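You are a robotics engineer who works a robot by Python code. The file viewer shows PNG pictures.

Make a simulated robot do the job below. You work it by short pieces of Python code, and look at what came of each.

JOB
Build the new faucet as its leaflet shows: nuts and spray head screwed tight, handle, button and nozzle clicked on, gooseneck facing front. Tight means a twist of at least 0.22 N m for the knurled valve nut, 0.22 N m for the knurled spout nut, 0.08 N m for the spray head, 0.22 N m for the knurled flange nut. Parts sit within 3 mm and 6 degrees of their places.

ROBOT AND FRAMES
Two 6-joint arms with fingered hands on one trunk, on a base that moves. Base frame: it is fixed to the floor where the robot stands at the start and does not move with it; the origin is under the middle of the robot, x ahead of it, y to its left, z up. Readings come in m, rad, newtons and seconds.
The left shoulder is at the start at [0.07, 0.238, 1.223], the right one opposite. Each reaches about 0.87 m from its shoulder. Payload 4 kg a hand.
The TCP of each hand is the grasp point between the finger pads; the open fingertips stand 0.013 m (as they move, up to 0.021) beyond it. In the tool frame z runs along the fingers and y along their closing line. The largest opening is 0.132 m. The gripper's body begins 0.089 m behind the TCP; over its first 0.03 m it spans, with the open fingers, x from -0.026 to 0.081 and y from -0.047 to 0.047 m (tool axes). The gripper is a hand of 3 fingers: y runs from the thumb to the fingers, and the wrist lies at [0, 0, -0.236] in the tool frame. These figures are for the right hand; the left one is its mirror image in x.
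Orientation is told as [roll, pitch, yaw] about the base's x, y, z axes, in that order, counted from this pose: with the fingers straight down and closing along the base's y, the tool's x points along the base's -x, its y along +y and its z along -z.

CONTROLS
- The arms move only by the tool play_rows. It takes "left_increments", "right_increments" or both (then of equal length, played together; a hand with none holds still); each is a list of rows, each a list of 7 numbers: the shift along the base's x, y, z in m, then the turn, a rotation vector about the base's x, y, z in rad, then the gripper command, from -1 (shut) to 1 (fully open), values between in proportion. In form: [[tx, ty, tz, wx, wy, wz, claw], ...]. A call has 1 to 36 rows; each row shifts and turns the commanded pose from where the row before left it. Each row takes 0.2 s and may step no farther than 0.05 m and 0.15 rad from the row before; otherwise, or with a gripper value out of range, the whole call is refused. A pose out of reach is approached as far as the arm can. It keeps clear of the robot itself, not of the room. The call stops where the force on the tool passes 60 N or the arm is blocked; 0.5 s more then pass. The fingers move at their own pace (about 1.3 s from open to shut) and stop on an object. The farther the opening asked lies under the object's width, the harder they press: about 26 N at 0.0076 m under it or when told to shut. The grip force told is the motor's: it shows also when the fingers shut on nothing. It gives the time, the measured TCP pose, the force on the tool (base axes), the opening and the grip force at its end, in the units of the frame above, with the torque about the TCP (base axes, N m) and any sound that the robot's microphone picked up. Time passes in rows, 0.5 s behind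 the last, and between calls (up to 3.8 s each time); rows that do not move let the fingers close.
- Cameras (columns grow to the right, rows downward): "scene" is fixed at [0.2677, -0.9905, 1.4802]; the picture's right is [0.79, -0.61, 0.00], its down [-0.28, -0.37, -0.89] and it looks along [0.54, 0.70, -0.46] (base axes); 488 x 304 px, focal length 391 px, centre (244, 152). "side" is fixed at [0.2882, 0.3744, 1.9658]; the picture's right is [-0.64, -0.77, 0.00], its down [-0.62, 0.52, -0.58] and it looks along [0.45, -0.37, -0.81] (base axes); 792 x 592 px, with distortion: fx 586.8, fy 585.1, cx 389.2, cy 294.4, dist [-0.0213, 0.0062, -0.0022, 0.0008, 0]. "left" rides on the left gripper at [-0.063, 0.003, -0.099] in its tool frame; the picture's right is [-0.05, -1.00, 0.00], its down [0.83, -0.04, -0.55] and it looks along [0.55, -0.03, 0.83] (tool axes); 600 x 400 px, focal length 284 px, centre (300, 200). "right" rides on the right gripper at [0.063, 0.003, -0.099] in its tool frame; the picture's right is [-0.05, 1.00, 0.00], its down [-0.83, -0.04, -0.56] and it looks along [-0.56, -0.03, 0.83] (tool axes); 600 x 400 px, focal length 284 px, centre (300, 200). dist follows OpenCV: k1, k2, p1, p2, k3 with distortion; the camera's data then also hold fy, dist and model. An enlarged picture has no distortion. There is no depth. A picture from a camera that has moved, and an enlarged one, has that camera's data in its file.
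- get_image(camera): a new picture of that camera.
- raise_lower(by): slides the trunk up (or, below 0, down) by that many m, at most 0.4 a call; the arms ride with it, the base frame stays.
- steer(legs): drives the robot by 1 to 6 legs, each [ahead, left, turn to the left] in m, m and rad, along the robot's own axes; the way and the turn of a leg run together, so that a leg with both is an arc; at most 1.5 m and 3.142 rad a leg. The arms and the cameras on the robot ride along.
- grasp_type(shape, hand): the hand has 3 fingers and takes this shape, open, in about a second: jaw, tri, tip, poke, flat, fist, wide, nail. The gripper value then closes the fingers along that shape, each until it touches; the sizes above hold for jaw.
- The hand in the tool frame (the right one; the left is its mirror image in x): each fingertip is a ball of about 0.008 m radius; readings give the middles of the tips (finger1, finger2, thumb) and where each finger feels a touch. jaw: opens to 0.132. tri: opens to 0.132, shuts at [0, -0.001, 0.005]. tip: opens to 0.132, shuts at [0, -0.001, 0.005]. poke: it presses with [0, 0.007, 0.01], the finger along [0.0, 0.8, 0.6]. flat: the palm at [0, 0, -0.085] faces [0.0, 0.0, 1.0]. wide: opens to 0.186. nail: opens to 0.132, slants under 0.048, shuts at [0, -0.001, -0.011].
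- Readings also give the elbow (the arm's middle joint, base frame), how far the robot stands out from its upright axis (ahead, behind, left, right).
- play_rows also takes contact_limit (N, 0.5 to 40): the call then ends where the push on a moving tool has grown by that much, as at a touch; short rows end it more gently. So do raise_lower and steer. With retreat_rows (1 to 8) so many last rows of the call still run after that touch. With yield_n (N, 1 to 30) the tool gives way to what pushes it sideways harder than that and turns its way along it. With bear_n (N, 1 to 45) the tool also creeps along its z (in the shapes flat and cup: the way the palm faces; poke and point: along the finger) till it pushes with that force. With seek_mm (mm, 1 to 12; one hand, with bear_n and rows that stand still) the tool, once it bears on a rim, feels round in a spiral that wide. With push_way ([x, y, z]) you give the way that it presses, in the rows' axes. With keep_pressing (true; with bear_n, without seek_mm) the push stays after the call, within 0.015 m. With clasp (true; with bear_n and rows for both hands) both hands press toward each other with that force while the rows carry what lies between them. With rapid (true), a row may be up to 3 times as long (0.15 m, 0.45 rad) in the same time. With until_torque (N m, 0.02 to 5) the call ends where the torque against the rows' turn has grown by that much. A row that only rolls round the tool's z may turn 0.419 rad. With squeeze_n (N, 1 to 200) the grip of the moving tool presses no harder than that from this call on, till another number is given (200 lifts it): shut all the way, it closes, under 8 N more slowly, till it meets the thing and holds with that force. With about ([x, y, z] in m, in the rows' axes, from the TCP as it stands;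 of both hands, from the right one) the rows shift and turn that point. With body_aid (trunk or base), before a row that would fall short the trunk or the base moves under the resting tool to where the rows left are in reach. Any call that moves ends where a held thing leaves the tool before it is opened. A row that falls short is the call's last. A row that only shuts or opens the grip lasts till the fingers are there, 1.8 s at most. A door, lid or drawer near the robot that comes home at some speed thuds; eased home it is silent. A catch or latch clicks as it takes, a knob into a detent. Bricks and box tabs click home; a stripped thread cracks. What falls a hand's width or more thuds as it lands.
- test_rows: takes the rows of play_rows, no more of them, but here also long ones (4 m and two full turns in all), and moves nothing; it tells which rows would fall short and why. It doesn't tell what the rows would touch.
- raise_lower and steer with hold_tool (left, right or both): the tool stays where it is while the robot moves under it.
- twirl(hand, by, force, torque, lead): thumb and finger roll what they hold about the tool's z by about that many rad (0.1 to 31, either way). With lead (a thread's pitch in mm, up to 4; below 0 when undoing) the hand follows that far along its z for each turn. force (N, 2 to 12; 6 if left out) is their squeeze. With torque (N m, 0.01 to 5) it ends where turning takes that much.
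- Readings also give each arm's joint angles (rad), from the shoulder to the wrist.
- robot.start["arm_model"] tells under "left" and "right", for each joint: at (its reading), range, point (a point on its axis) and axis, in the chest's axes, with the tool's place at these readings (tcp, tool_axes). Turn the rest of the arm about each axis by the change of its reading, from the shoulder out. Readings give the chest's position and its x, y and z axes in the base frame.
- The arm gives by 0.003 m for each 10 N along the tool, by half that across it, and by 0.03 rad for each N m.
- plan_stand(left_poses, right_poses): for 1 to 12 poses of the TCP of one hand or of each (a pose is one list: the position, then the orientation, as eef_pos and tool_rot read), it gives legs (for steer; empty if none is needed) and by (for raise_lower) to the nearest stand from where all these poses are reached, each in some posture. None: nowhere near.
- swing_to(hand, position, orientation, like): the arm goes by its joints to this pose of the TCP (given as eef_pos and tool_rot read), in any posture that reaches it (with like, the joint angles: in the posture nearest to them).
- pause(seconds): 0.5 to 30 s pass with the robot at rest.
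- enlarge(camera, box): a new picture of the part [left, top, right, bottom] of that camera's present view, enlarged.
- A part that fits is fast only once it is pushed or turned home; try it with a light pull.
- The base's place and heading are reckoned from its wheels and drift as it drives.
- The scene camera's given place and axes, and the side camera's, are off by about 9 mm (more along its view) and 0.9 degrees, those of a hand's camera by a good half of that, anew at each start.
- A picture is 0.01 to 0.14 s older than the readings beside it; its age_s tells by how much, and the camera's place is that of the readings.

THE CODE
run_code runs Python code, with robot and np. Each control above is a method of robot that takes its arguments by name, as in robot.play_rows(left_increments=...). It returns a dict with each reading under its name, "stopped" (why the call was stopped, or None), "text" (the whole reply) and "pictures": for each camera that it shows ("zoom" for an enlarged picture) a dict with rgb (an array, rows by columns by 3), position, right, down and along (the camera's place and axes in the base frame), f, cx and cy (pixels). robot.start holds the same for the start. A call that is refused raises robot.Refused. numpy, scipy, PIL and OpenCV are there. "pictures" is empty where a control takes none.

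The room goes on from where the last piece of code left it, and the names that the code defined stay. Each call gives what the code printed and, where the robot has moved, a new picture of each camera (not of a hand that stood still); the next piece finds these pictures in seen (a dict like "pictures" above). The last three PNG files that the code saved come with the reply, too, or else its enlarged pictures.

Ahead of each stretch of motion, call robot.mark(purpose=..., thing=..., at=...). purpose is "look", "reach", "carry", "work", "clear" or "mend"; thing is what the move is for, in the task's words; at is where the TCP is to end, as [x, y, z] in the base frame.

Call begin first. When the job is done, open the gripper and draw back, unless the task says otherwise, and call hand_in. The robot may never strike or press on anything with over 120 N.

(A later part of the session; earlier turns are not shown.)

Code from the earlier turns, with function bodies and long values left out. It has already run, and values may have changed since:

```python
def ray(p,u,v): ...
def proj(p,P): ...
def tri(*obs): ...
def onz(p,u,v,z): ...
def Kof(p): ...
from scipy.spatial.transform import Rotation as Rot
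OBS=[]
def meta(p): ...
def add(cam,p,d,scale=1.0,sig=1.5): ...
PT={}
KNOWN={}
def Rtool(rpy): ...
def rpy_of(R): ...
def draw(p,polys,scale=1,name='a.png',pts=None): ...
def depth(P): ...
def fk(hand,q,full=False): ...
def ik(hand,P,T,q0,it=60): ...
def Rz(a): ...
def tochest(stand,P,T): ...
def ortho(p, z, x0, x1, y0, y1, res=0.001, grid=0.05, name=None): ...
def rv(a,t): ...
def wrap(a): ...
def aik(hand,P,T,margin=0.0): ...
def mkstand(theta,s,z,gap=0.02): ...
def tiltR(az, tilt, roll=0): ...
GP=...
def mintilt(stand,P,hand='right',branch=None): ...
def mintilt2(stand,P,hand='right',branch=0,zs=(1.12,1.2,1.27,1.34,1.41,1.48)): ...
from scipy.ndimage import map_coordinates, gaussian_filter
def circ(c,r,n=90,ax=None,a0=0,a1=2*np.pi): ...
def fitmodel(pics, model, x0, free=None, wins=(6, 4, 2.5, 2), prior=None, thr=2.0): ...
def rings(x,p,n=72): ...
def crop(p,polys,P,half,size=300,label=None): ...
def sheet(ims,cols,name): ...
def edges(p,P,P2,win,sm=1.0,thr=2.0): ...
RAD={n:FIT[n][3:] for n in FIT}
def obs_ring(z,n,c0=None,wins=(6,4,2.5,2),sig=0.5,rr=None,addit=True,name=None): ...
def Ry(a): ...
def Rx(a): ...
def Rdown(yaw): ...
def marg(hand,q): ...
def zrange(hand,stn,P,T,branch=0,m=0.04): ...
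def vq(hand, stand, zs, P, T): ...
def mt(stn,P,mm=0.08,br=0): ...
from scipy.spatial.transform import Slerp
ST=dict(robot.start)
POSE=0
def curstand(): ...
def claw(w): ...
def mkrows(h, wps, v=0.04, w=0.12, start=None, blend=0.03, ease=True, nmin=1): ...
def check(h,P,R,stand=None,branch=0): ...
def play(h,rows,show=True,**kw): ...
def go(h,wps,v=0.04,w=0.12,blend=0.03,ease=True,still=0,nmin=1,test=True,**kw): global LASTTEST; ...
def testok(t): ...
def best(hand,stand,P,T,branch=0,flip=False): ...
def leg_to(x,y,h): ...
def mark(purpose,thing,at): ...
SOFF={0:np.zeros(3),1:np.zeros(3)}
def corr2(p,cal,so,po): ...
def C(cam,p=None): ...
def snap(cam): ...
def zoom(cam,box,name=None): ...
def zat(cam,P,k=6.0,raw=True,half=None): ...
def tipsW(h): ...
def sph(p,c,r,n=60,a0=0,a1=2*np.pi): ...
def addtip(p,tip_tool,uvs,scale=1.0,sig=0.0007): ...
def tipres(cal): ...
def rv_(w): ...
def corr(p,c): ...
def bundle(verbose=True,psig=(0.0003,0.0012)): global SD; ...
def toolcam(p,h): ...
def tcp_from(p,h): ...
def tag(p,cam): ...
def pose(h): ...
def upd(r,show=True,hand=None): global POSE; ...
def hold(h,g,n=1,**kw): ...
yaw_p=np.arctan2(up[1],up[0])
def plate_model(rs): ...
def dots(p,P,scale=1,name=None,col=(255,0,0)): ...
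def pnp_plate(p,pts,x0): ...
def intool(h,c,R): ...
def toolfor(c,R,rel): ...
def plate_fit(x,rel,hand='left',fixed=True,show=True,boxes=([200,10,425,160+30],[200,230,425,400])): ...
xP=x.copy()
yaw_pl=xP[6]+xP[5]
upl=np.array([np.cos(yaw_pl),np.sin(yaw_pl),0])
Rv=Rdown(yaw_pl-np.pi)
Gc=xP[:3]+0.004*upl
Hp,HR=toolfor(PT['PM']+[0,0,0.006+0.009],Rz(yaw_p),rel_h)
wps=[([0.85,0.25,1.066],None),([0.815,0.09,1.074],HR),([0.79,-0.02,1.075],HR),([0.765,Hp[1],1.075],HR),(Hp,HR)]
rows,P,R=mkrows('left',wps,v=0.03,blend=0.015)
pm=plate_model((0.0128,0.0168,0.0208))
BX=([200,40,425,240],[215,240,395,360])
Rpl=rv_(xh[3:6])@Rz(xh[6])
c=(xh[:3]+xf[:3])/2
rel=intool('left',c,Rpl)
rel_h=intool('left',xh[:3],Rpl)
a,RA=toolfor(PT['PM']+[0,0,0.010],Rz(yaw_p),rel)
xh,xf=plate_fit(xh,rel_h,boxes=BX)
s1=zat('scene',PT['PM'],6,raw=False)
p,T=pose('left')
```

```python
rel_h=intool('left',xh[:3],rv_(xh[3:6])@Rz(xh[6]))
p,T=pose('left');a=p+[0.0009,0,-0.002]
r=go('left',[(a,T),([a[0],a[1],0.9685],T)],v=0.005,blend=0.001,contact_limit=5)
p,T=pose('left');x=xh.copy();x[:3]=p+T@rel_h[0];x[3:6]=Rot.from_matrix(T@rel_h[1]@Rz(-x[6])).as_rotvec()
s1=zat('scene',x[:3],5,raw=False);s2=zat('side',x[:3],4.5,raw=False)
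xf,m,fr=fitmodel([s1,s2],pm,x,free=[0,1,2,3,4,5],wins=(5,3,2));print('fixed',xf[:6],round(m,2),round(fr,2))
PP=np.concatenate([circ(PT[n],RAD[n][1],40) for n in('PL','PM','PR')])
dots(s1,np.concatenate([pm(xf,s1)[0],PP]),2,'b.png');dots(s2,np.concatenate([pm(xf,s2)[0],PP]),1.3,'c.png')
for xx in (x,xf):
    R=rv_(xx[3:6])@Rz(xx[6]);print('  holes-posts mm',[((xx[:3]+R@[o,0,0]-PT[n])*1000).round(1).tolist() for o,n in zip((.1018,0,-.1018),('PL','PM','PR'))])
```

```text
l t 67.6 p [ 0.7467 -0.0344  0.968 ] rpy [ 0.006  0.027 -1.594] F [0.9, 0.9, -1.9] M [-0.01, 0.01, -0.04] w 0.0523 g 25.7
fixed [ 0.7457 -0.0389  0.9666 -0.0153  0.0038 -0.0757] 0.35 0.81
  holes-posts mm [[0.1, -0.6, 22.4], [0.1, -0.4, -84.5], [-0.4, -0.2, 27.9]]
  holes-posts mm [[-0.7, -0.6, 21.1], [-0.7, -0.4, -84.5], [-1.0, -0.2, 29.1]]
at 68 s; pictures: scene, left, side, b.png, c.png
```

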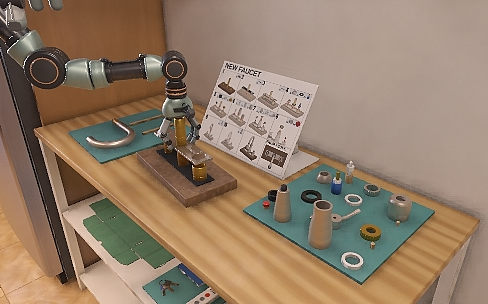

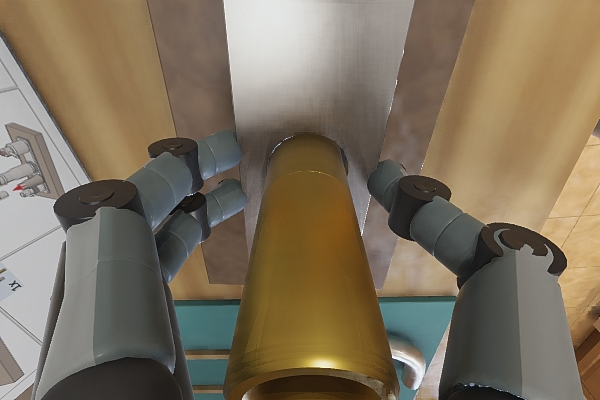

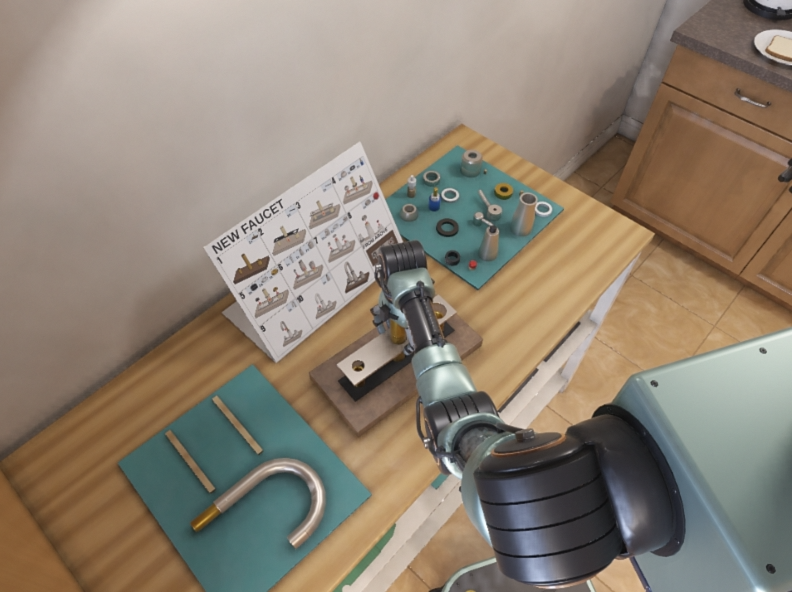

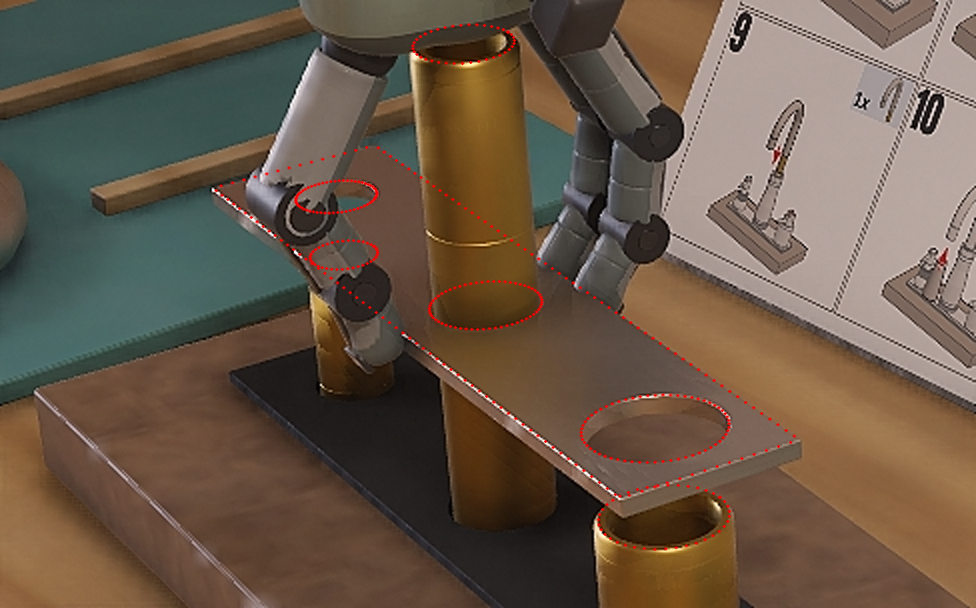

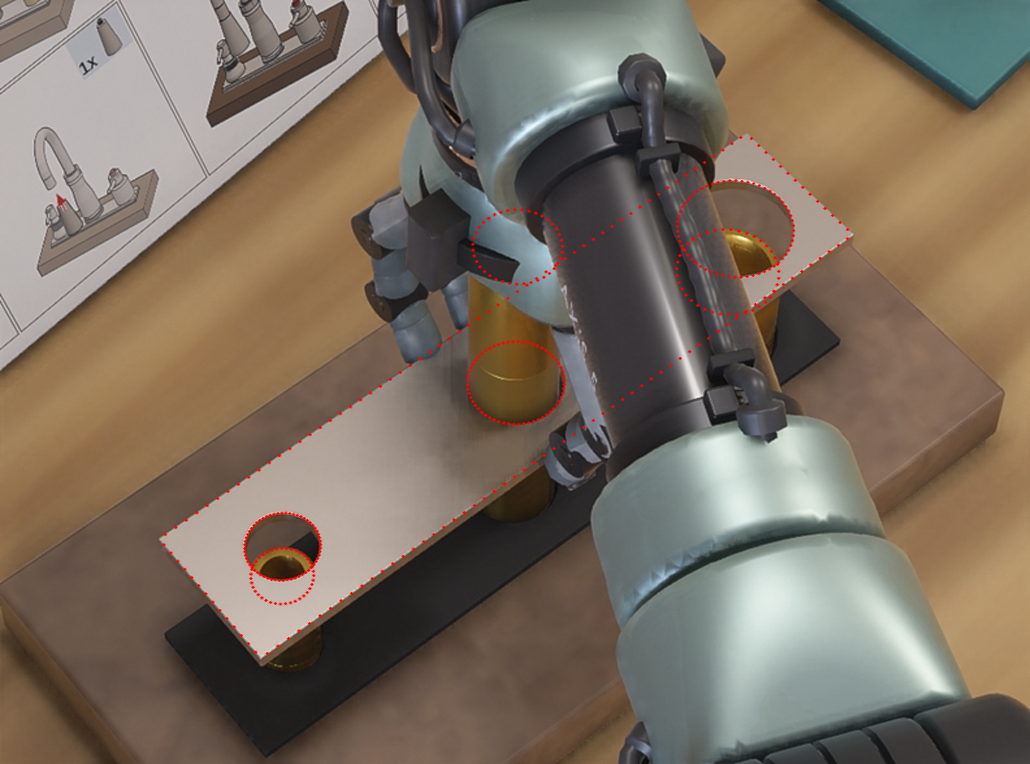

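```python
p,T=pose('left')
mark('clear','deck plate',p+[0,0,0.11])
hold('left',claw(0.072),1)
x=xf.copy();x[2]=0.9027;x[3:5]=0
s1=zat('scene',x[:3]+[0,0,.02],5,raw=False);s2=zat('side',x[:3],4.5,raw=False)
dots(s1,pm(x,s1)[0],2,'b.png');dots(s2,pm(x,s2)[0],1.3,'c.png');
```

```text
l t 68.9 p [ 0.7465 -0.0345  0.9683] rpy [ 0.007  0.027 -1.594] F [-0.8, -0.9, 0.3] M [0.0, 0.02, 0.01] w 0.0707 g 0.1
at 69 s; pictures: scene, left, side, b.png, c.png
```

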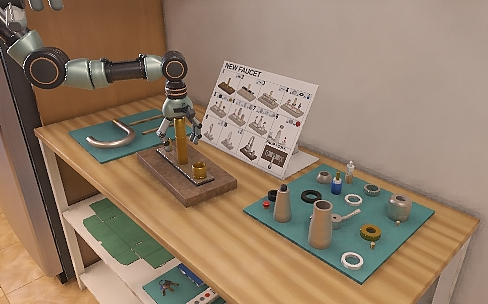

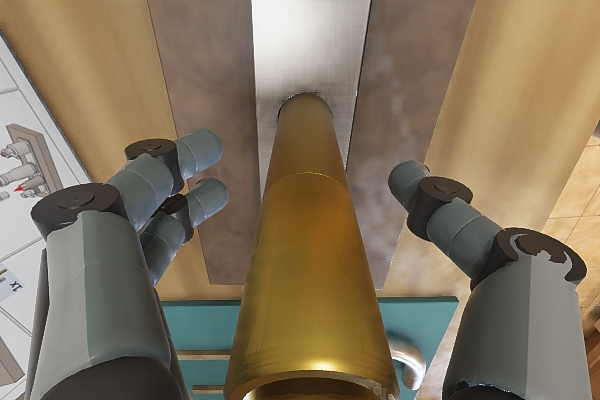

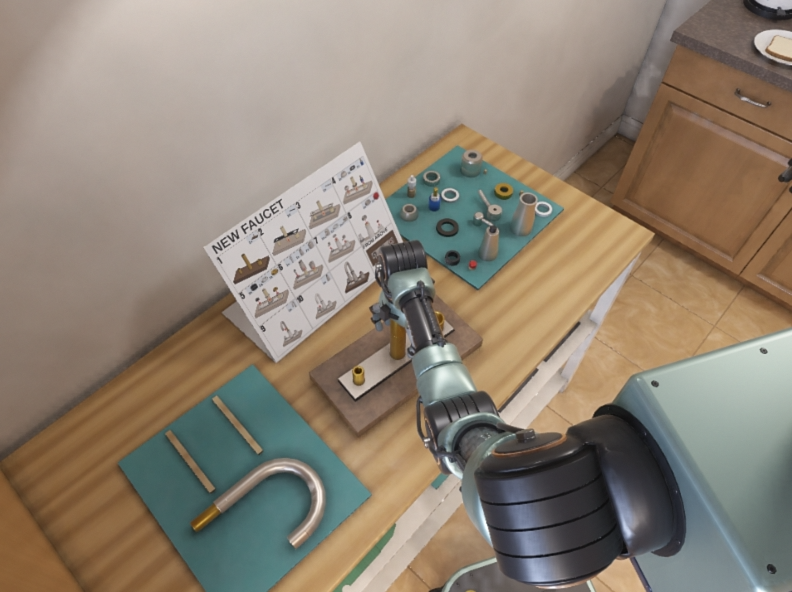

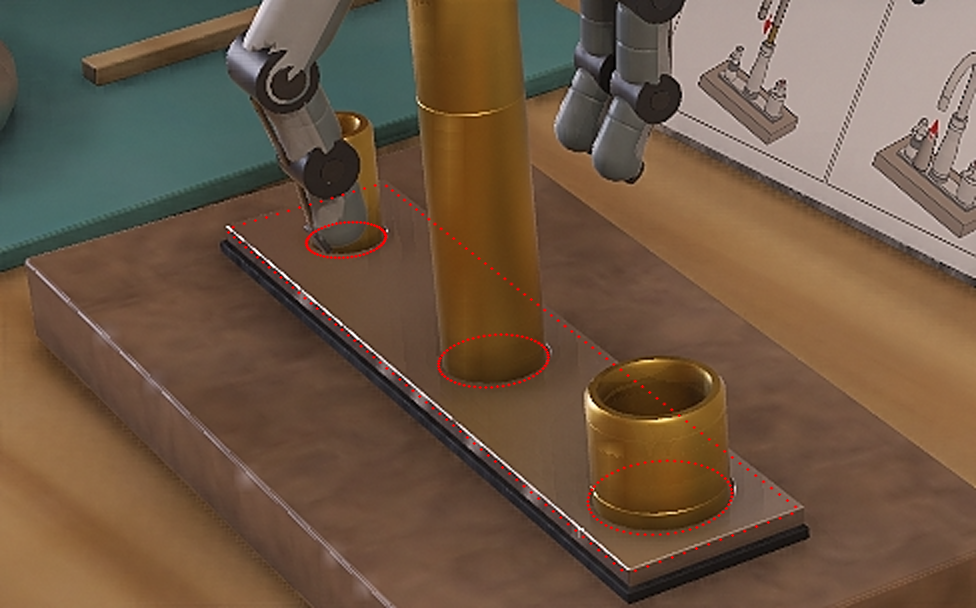

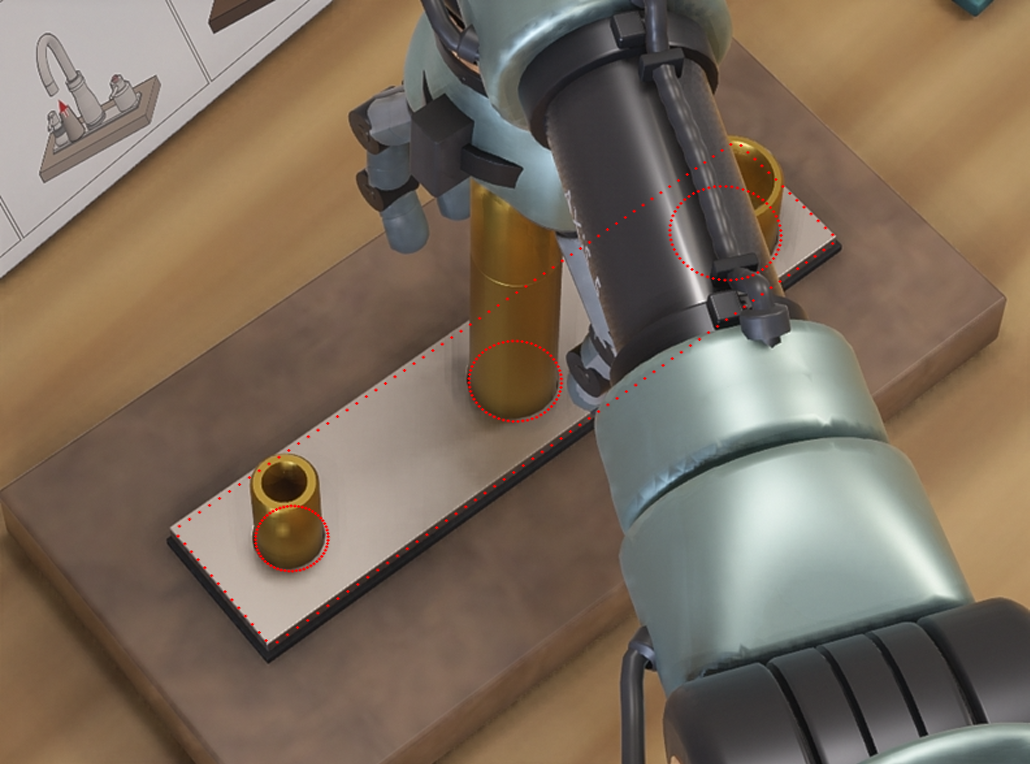

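```python
TG3={n:np.array([*PT[n][:2],z]) for n,z in GP.items()}
TG3.update({'PLlo':np.array([*PT['PL'][:2],0.917]),'PLhi':np.array([*PT['PL'][:2],1.02]),'PMhi':np.array([*PT['PM'][:2],1.075]),'PMbody':np.array([*PT['PM'][:2],1.155]),'PMlo':np.array([*PT['PM'][:2],0.968]),'PRlo':np.array([*PT['PR'][:2],0.94]),'PRhi':np.array([*PT['PR'][:2],1.02])})
zs=np.arange(1.05,1.4951,0.01)
def zr(stn,P,T,m=0.06,hand='right'):
    M=vq(hand,stn,zs,P,T)[0];zz=zs[M>m]
    return '%.2f-%.2f'%(zz[0],zz[-1]) if len(zz) else '  (%.2f) '%M.max()
cands=[]
for th,sS in [(40,-0.47),(45,-0.48),(45,-0.5),(48,-0.5),(50,-0.5)]:
    t=np.radians(th);s=sS+0.2377*np.cos(t)-0.068*np.sin(t);cands.append(mkstand(t,s,1.2,0.025))
print('        ',[np.round(c[:3],3).tolist() for c in cands])
for n,P in TG3.items(): print('%7s'%n,'   '.join(zr(c,P,Rdown(0)) for c in cands))
ims=[]
for n,dz in [('flange',-.01),('cart',-.03),('pump',-.03),('noz',-.01),('btn',-.005),('handle',-.01)]:
    for cam in('scene','side'):
        p=zat(cam,PT[n]+[0,0,dz],raw=False);ims.append(crop(p,[],PT[n]+[0,0,dz],0.045 if n in('cart','pump') else 0.03,400,n))
sheet(ims,4,'a.png')
```

```text
[[0.229, -0.369, 0.818], [0.233, -0.397, 0.905], [0.235, -0.417, 0.905], [0.238, -0.428, 0.957], [0.241, -0.435, 0.992]]
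   pump   (-1.00)      (-1.00)      (-1.00)      (-1.00)      (-0.04) 
   snut   (-1.00)      (-1.00)      (-1.00)      (-1.00)    1.09-1.14
   dome 1.07-1.21   1.10-1.29   1.11-1.31   1.10-1.33   1.21-1.35
 flange 1.08-1.24   1.12-1.28   1.11-1.27   1.13-1.30   1.13-1.31
   cart 1.17-1.36   1.17-1.39   1.17-1.39   1.16-1.41   1.15-1.42
     w1 1.13-1.35   1.12-1.38   1.13-1.38   1.10-1.40   1.08-1.41
    rub 1.19-1.47   1.15-1.49   1.17-1.49   1.14-1.49   1.10-1.49
   vnut 1.31-1.48   1.36-1.49   1.35-1.49   1.37-1.49   1.39-1.49
 handle 1.31-1.49   1.35-1.49   1.34-1.49   1.37-1.49   1.38-1.49
    noz 1.21-1.49   1.29-1.49   1.26-1.49   1.31-1.49   1.33-1.49
   fnut 1.25-1.49   1.22-1.49   1.25-1.49   1.22-1.49   1.19-1.49
    btn 1.23-1.49   1.14-1.49   1.22-1.49   1.14-1.49   1.08-1.49
   body 1.46-1.49   1.48-1.49   1.47-1.49   1.49-1.49     (0.01) 
     w2 1.42-1.49   1.44-1.49   1.43-1.49   1.44-1.49   1.45-1.49
   PLlo 1.12-1.27   1.11-1.27     (-1.00)      (0.03)    1.11-1.20
   PLhi 1.22-1.38   1.21-1.37     (-1.00)      (0.03)    1.21-1.30
   PMhi 1.45-1.49   1.45-1.49   1.43-1.49   1.44-1.49   1.44-1.49
 PMbody   (-0.03)      (-0.03)      (0.01)      (-0.00)      (-0.01) 
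   PMlo 1.34-1.49   1.34-1.49   1.33-1.49   1.33-1.49   1.34-1.49
   PRlo 1.38-1.49   1.38-1.49   1.37-1.49   1.37-1.49   1.38-1.49
   PRhi 1.46-1.49   1.46-1.49   1.45-1.49   1.45-1.49   1.46-1.49
at 69 s; pictures: a.png
```

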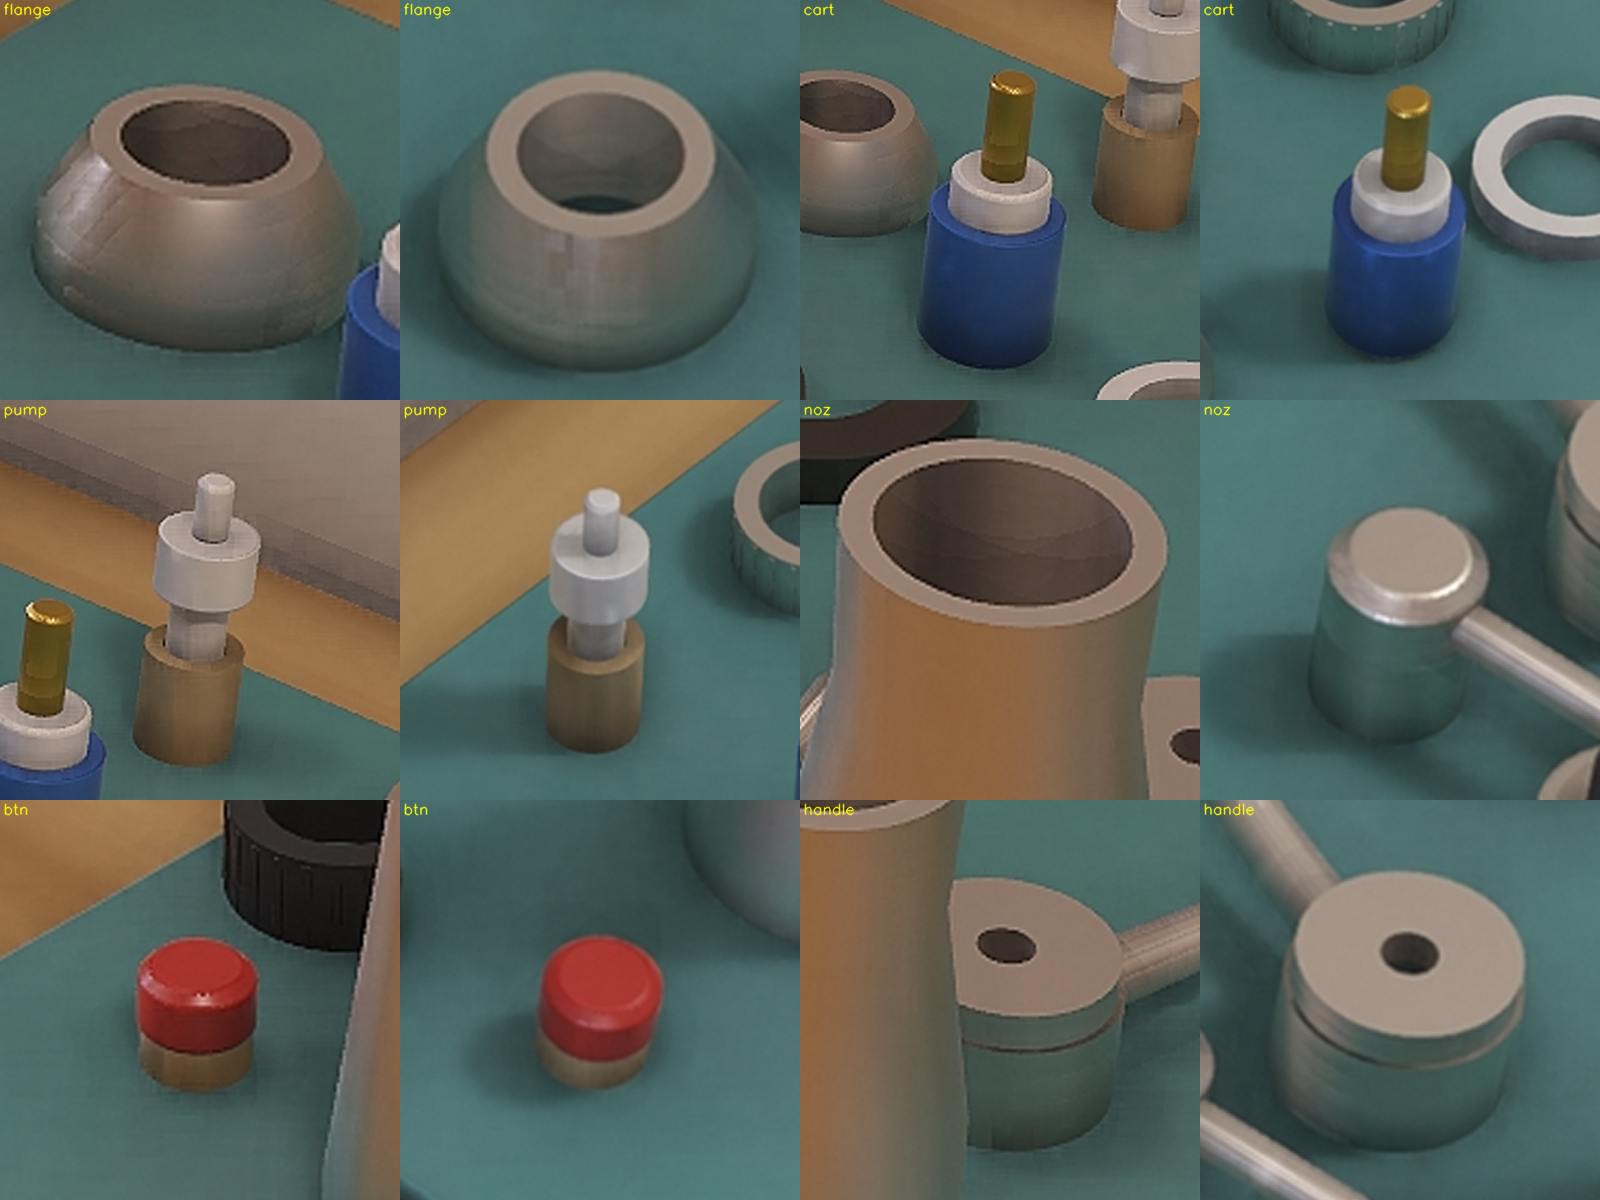

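```python
def fkW(h,q,stand=None):
    x,y,hd,z=stand or curstand();P,T=fk(h,q);return Rz(hd)@P+[x,y,z],Rz(hd)@T
def orth(T):
    U,_,Vt=np.linalg.svd(T);return U@Vt
Pk,Tk=fkW('left',[-0.3,0.25,0,1.95,0,-0.9,0.3]);Tk=orth(Tk);print(Pk,rpy_of(Tk))
p,T=pose('left')
wps=[(p+[0,0,0.108],T),([0.73,0.03,1.085],Slerp([0,1],Rot.from_matrix([T,Tk]))(0.35).as_matrix()),(Pk,Tk,claw(0.06))]
rows,P,R=mkrows('left',wps,v=0.035,w=0.12,blend=0.012);print(check('left',P,R))
t=robot.test_rows(left_increments=rows);print(t['text'])
ST2=(0.2325,-0.392,0.905)
leg=leg_to(*ST2);print(leg)
x0_,y0_,h0_=ST['robot x, y, heading']
for f in np.linspace(0,1,9):
    th=leg[2]*f;V=np.eye(2)*f if f==0 else np.array([[np.sin(th),-(1-np.cos(th))],[1-np.cos(th),np.sin(th)]])/leg[2]
    o=np.array([x0_,y0_])+Rz(h0_)[:2,:2]@V@leg[:2];hd=h0_+th
    print(o.round(3),round(hd,2),'corner depth',max(round(float(depth(o+Rz(hd)[:2,:2]@c)),3) for c in ([.24,.205],[.24,-.205],[-.24,-.205])),fkW('left',[-0.3,0.25,0,1.95,0,-0.9,0.3],(*o,hd,1.487))[0])
```

```text
[0.7191 0.1095 1.0064] [ 0.7724  0.0316 -1.8311]
(array([0.32, 0.31, 0.25, 0.15, 0.09, 0.11, 0.17, 0.28, 0.45, 0.53, 0.53, 0.55, 0.56]), array([-0.2997,  0.2513,  0.    ,  1.9496,  0.0006, -0.8984,  0.301 ]))
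every row is in reach
left fingertips at the last pose, as now bent (base frame): [[0.75, 0.088, 1.033], [0.756, 0.112, 1.033], [0.692, 0.118, 0.972]]
[-0.015346351344375939, -0.4334346977267888, 1.3100000000000005]
[0.147 0.002] -0.4 corner depth -0.057 [0.7191 0.1095 1.0056]
[ 0.128 -0.049] -0.24 corner depth -0.096 [0.6749 0.1507 1.0056]
[ 0.117 -0.102] -0.08 corner depth -0.134 [0.6247 0.1841 1.0056]
[ 0.115 -0.156] 0.09 corner depth -0.171 [0.5696 0.2089 1.0056]
[ 0.123 -0.21 ] 0.25 corner depth -0.152 [0.5112 0.2244 1.0056]
[ 0.138 -0.261] 0.41 corner depth -0.118 [0.4511 0.2301 1.0056]
[ 0.162 -0.31 ] 0.58 corner depth -0.083 [0.3909 0.226  1.0056]
[ 0.194 -0.354] 0.74 corner depth -0.049 [0.3321 0.2121 1.0056]
[ 0.232 -0.392] 0.91 corner depth -0.015 [0.2764 0.1888 1.0056]
at 69 s; pictures: scene, side
```

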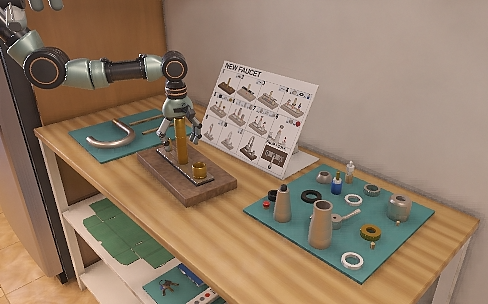

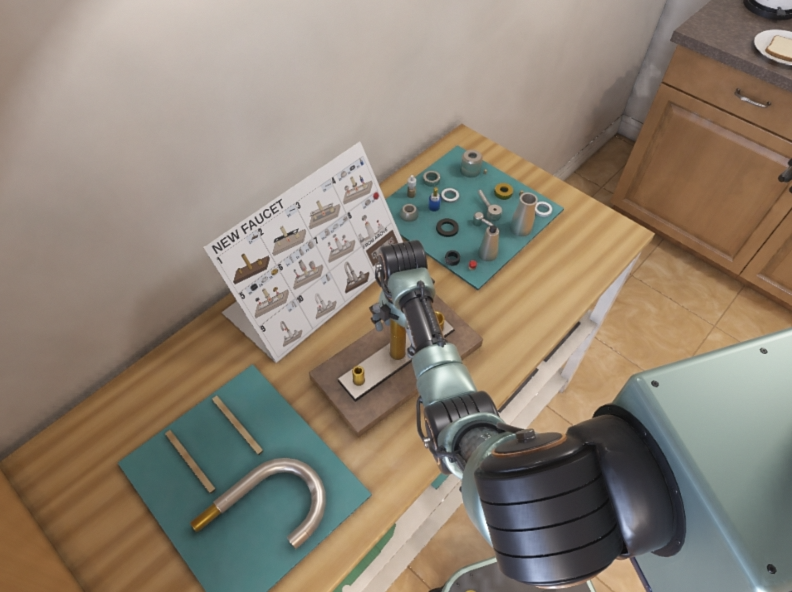

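```python
Pk=Pk+[-0.02,0.01,0.03]
mark('clear','deck plate',Pk)
go('left',[(p+[0,0,0.108],T),([0.725,0.035,1.09],Slerp([0,1],Rot.from_matrix([T,Tk]))(0.35).as_matrix()),(Pk,Tk,claw(0.06))],v=0.035,blend=0.012)
mark('reach','cartridge',PT['cart'])
upd(robot.steer(legs=[leg_to(*ST2)]));STAND=2;SOFF[1]=np.zeros(3)
print(curstand(),ST['right_joint angles'])
```

```text
l t 71.7 p [0.6998 0.1204 1.0373] rpy [ 0.773  0.034 -1.828] F [0.4, -0.1, -0.6] M [0.0, 0.0, -0.03] w 0.0602 g 0.1
l t 75.5 p [0.2618 0.1743 1.0366] rpy [ 0.772  0.033 -0.522] F [-0.1, 0.1, 1.0] M [0.0, -0.01, 0.0] w 0.0602 g 0.1
r t 75.5 p [ 0.7557 -0.3184  1.4291] rpy [-0.001  0.001  0.902] F [-0.4, -0.1, 0.0] M [0.01, 0.01, -0.02] w 0.1318 g 0.0
     ['cut short: leg 1']
(0.2383, -0.389, 0.897, 1.4875) [0.086, 2.435, 0.0, 2.063, -0.74, 1.285, 1.897]
at 75 s; pictures: scene, right, left, side
```

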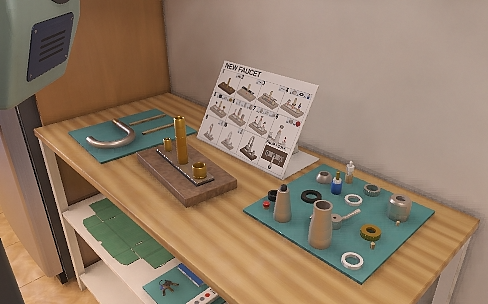

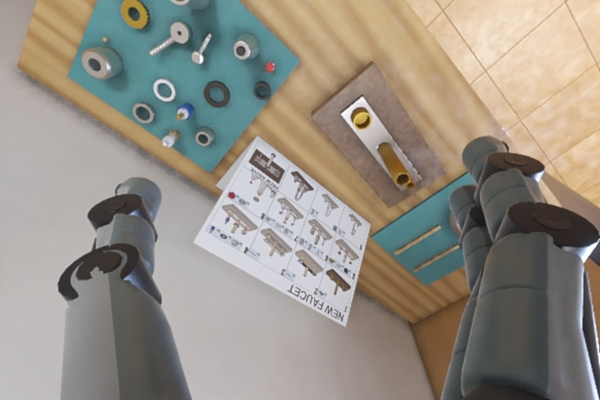

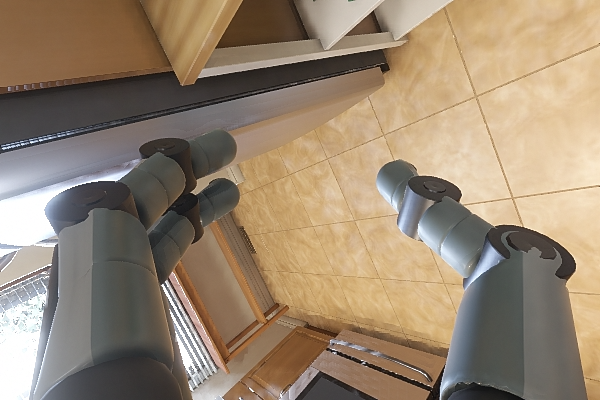

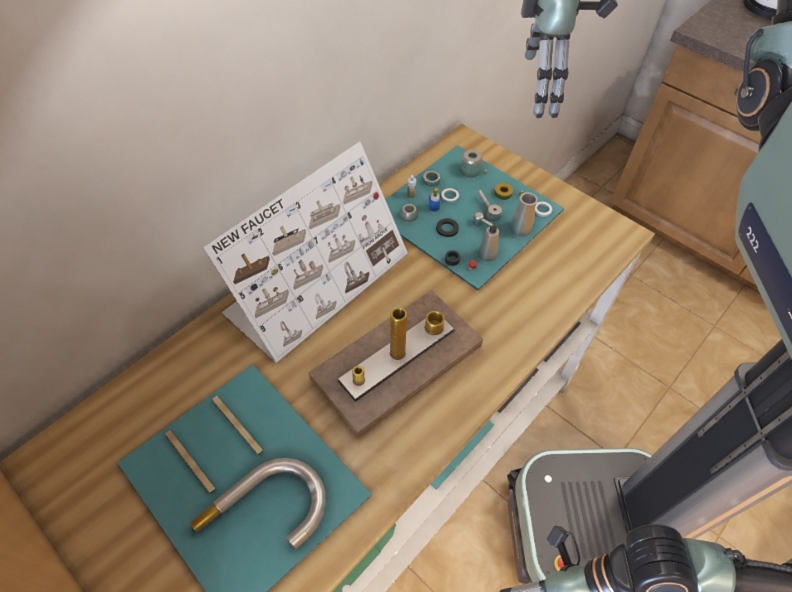

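```python
print(ST['text'][:200],'...',[ (k,ST[k]) for k in ST if 'cut' in k or k=='stopped'],ST['stands out'])
zoom('side',[420,400,600,590],'b.png')
pr_=snap('right');pc=C(pr_)
draw(pc,[(circ(PT[n],RAD[n][-1]),(255,0,0)) for n in ['PL','PM','PR','w1','rub','snut','vnut','fnut','flange','dome','handle']],2,'a.png',{n:PT[n] for n in PT if n[:2] in('B_','mR','L0','L1','L2','L3')});
```

```text
time_s: 75.5
left_eef_pos: [0.2633, 0.174, 1.0346]
left_tool_rot: [0.772, 0.033, -0.524]
left_wrist_force: [-0.1, 0.1, 1.0]
left_moment: [0.0, -0.01, 0.0]
left_width: 0.0602
left_grasp_force: 0.1
left ... [('stopped', None), ('cut short', 'leg 1')] [0.503, 0.27, 0.405, 0.521]
at 75 s; pictures: b.png, a.png
```

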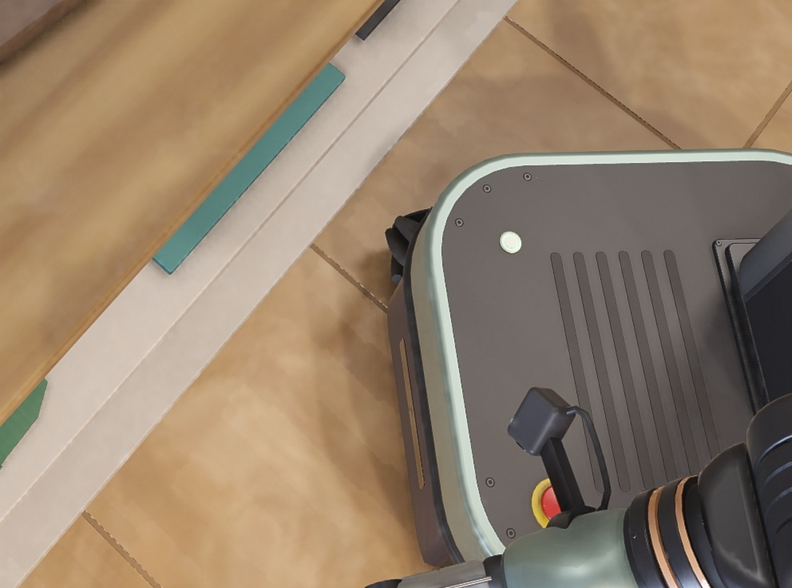

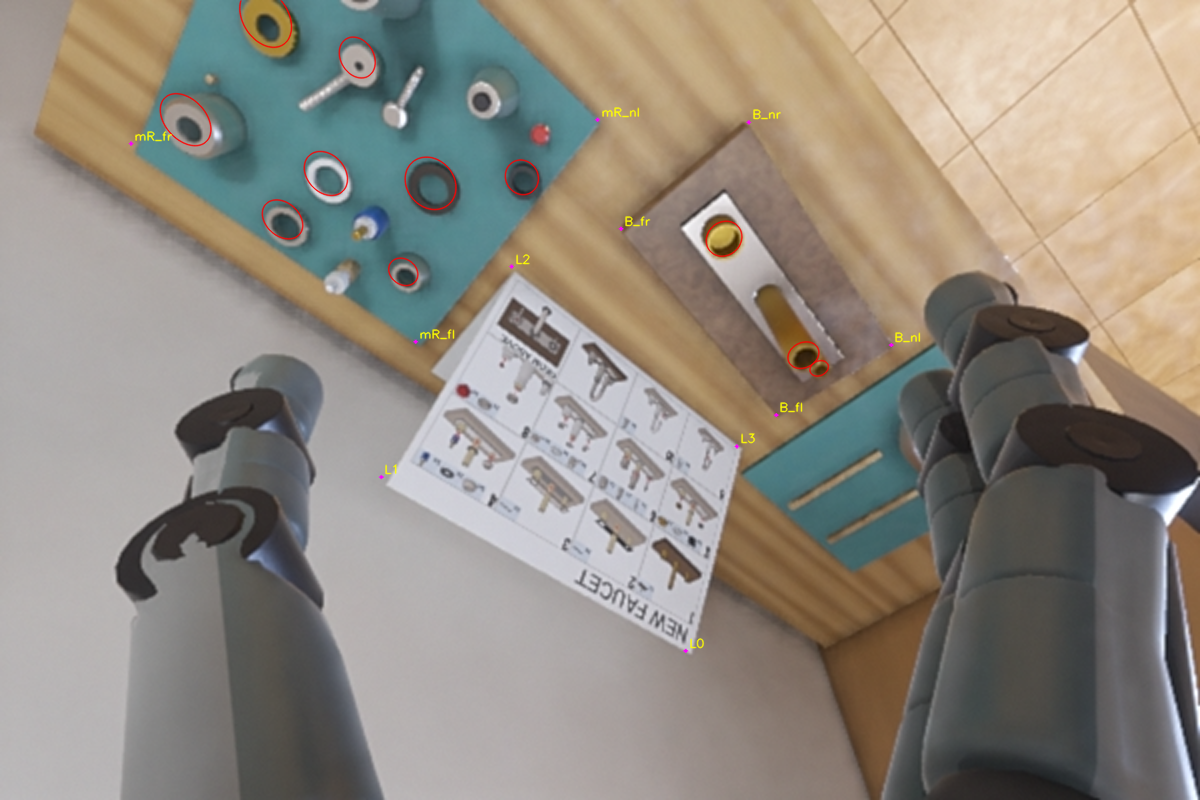

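```python
SOFF[0]=SOFF.get(0,np.zeros(3)).copy()
for k in ('tipA','tipB'): KNOWN.pop(k,None)
OBS[:]=[o for o in OBS if o[2] not in('tipA','tipB')]
ims=[]
for n,uv in {'w1':(329,178),'rub':(433,188),'snut':(286,224),'vnut':(268,27),'fnut':(523,180),'flange':(406,275),'dome':(189,126),'handle':(359,64),'PR':(723,235),'PM':(803,356)}.items():
    c0=onz(pc,uv[0]/2,uv[1]/2,PT[n][2]);x,m,fr,im=obs_ring(zat('right',c0),n,c0,wins=(8,6,4,2.5),sig=0.7);ims.append(im)
sheet(ims,5,'a.png')
bundle()
for n in ['PL','PM','PR','cart','flange','rub','pump','snut']: print(n,PT[n],SD[n])
def zfull(P,T,m=0.05,hand='right'):
    zz=[z for z in np.arange(1.05,1.496,0.01) if best(hand,(*curstand()[:3],z),P,T)>m]
    return '%.2f-%.2f'%(zz[0],zz[-1]) if zz else '    -    '
for yaw in (0,-0.4,-0.8,-1.2):
    print(yaw,zfull([*PT['cart'][:2],0.91],Rdown(yaw)),zfull([*PT['cart'][:2],1.0],Rdown(yaw)),zfull([*PT['PR'][:2],0.995],Rdown(yaw)),zfull([*PT['PR'][:2],0.95],Rdown(yaw)))
print(aik('right',*tochest(curstand(),np.array([*PT['cart'][:2],1.03]),Rdown(0))))
```

```text
big ('right', 29, 2) rub [-1.59  1.94] mm
  big ('right', 29, 2) fnut [-1.64  2.6 ] mm
  big ('right', 29, 2) flange [0.07 3.61] mm
  big ('right', 29, 2) PR [ 5.96 10.79] mm
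  big ('right', 29, 2) PM [ 0.02 -1.41] mm
cost 158.1 dof 264 tip rms 0.65
right [-0.003   0.0001 -0.0046 -0.0032 -0.0028  0.0002] +- [0.0004 0.0003 0.0006 0.0016 0.0015 0.0015]
left [-0.0023  0.005  -0.0033 -0.0027 -0.005   0.0078] +- [0.0006 0.0004 0.0006 0.0025 0.0034 0.0021]
stands {0: array([-0.0005,  0.0027,  0.0114]), 1: array([0.0004, 0.0042, 0.011 ])} last poses [(('left', 13, 1), array([-0.    ,  0.    ,  0.    , -0.    ,  0.    , -0.0003])), (('right', 29, 2), array([-0.    ,  0.    , -0.0001, -0.0005,  0.0002,  0.0002]))]
PL [0.747  0.0671 0.9441] [0.0015 0.0015 0.0007]
PM [ 0.7462 -0.0349  1.0514] [0.0013 0.0015 0.0006]
PR [ 0.7457 -0.1371  0.9391] [0.0013 0.0014 0.0007]
cart [ 1.0354 -0.3993  0.9365] [0.0016 0.0016 0.0013]
flange [ 1.0569 -0.3327  0.8919] [0.0014 0.0014 0.0009]
rub [ 0.9596 -0.3764  0.8779] [0.0013 0.0014 0.0009]
pump [ 1.1072 -0.3833  0.9373] [0.0017 0.0016 0.0012]
snut [ 1.1147 -0.4607  0.8857] [0.0015 0.0016 0.001 ]
0 1.18-1.41 1.27-1.49 1.43-1.49 1.39-1.49
-0.4 1.18-1.41 1.27-1.49 1.43-1.49 1.39-1.49
-0.8 1.18-1.41 1.27-1.49 1.43-1.49 1.39-1.49
-1.2 1.18-1.41 1.27-1.49 1.43-1.49 1.39-1.49
[array([ 0.6156,  0.7453,  0.    ,  0.7188,  0.5885, -1.4995, -1.211 ]), array([ 0.6156,  0.7453,  0.    ,  0.7188, -2.5531,  1.4995,  1.9306])]
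at 75 s; pictures: a.png
```

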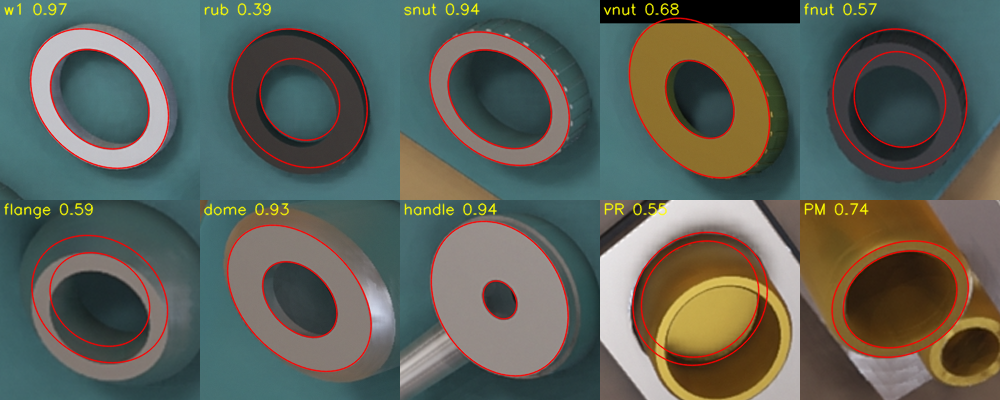

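```python
def coarse(p,c0,rr,rad=0.003,step=0.0003,model=None,x0=None):
    if '_f' not in p: p['_f']=gaussian_filter(p['rgb'].astype(np.float32),(1,1,0))
    im=p['_f']
    x0=np.array([*c0,*rr]) if x0 is None else np.array(x0);P,P2=(model or rings)(x0,p)
    uv=proj(p,P);t=proj(p,P2)-uv;t/=np.linalg.norm(t,axis=1)[:,None]+1e-12;n=np.stack([t[:,1],-t[:,0]],1)
    g=np.arange(-rad,rad+1e-9,step);D=np.array([(a,b,0) for a in g for b in g if a*a+b*b<=rad*rad*1.01])
    UV=proj(p,(P[None]+D[:,None]).reshape(-1,3)).reshape(len(D),-1,2)-0.5
    px=step*p['f']/((x0[:3]-p['position'])@p['along']);k=max(1.5,px*0.8)
    A,B=UV+k*n,UV-k*n
    d=np.sqrt(sum((map_coordinates(im[...,c],[A[...,1],A[...,0]],order=1,mode='nearest')-map_coordinates(im[...,c],[B[...,1],B[...,0]],order=1,mode='nearest'))**2 for c in range(3)))
    sc=np.sqrt(np.minimum(d,30)).mean(1)
    return x0[:3]+D[np.argmax(sc)]
def obs_ring(z,n,c0=None,wins=(5,3.5,2.5),sig=0.7,rr=None,addit=True,name=None,rad=0.003):
    p=C(z);c0=PT[n] if c0 is None else c0;rr=RAD[n] if rr is None else rr
    if rad: c0=coarse(p,c0,rr,rad)
    x,m,fr=fitmodel([p],rings,[*c0,*rr],free=[0,1],wins=wins)
    u,v=proj(p,x[:3])[0]
    if addit: OBS.append((z['cam'],z,name or n,u,v,sig))
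    return x,m,fr,crop(p,[(circ(x[:3],r),(255,0,0)) for r in x[3:]],x[:3],max(rr)*1.5,200,'%s %.2f'%(n,fr))
def look(names,hand='right',sig=1.0,rad=0.003,addit=True,out='a.png'):
    ims=[];res={}
    for n in names:
        if addit: OBS[:]=[o for o in OBS if not(o[2]==n and o[0]==hand and o[1]['pose']==POSE)]
        x,m,fr,im=obs_ring(zat(hand,PT[n],half=max(RAD[n])*1.7),n,sig=sig,rad=rad,addit=addit);ims.append(im);res[n]=x[:3]
        print(' ',n,((x[:3]-PT[n])*1000).round(1)[:2],'fit %.2f'%fr)
    if out: sheet(ims,min(6,len(ims)),out)
    return res
look(['rub','fnut','flange','PR','PM','PL'],sig=0.7)
bundle()
for n in ['PL','PM','PR','cart','flange']: print(n,PT[n],SD[n])
Ph=np.array([PT['cart'][0]-0.01,PT['cart'][1],1.04]);Rg=Rdown(-0.5)
qs=[q for q in aik('right',*tochest(curstand(),Ph,Rg)) if q[1]<1.5 and q[5]<0];print(qs)
upd(robot.swing_to(hand='right',position=list(map(float,Ph)),orientation=list(map(float,rpy_of(Rg))),like=list(map(float,qs[0]))),hand='right')
print(curstand(),ST['right_joint angles'])
```

```text
rub [0.6 0.2] fit 0.89
  fnut [0.6 0.4] fit 0.98
  flange [0.8 0.2] fit 0.99
  PR [0.4 0.9] fit 0.85
  PM [0.8 1. ] fit 0.70
  PL [1.  0.9] fit 0.91
cost 42.2 dof 266 tip rms 0.67
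right [-0.0031  0.0001 -0.0046 -0.0033 -0.0026  0.0005] +- [0.0004 0.0003 0.0006 0.0013 0.0014 0.0015]
left [-0.0022  0.005  -0.0033 -0.0032 -0.0054  0.0074] +- [0.0006 0.0004 0.0006 0.0026 0.0033 0.002 ]
stands {0: array([-0.0007,  0.0035,  0.009 ]), 1: array([0.0007, 0.0051, 0.0084])} last poses [(('left', 13, 1), array([-0.0001,  0.0001,  0.    , -0.0002, -0.    , -0.0003])), (('right', 29, 2), array([-0.    , -0.0001,  0.0001,  0.0002,  0.0003,  0.0002]))]
PL [0.7479 0.0681 0.9442] [0.0012 0.0011 0.0007]
PM [ 0.7467 -0.0339  1.0514] [0.001  0.001  0.0006]
PR [ 0.7459 -0.136   0.9393] [0.001  0.001  0.0006]
cart [ 1.0352 -0.3992  0.9368] [0.0014 0.0014 0.0012]
flange [ 1.057  -0.3325  0.8922] [0.0012 0.0012 0.0009]
[array([ 0.5343,  0.7725,  0.    ,  0.8562,  0.6445, -1.5516, -0.6489])]
r t 84.2 p [ 1.0256 -0.3979  1.039 ] rpy [-0.003 -0.001 -0.499] F [-0.1, -0.1, 0.2] M [0.0, 0.01, -0.02] w 0.1319 g 0.0
(0.2384, -0.3891, 0.897, 1.4882) [0.536, 0.782, 0.0, 0.848, 0.649, -1.55, -0.656]
at 84 s; pictures: scene, right, side, a.png
```

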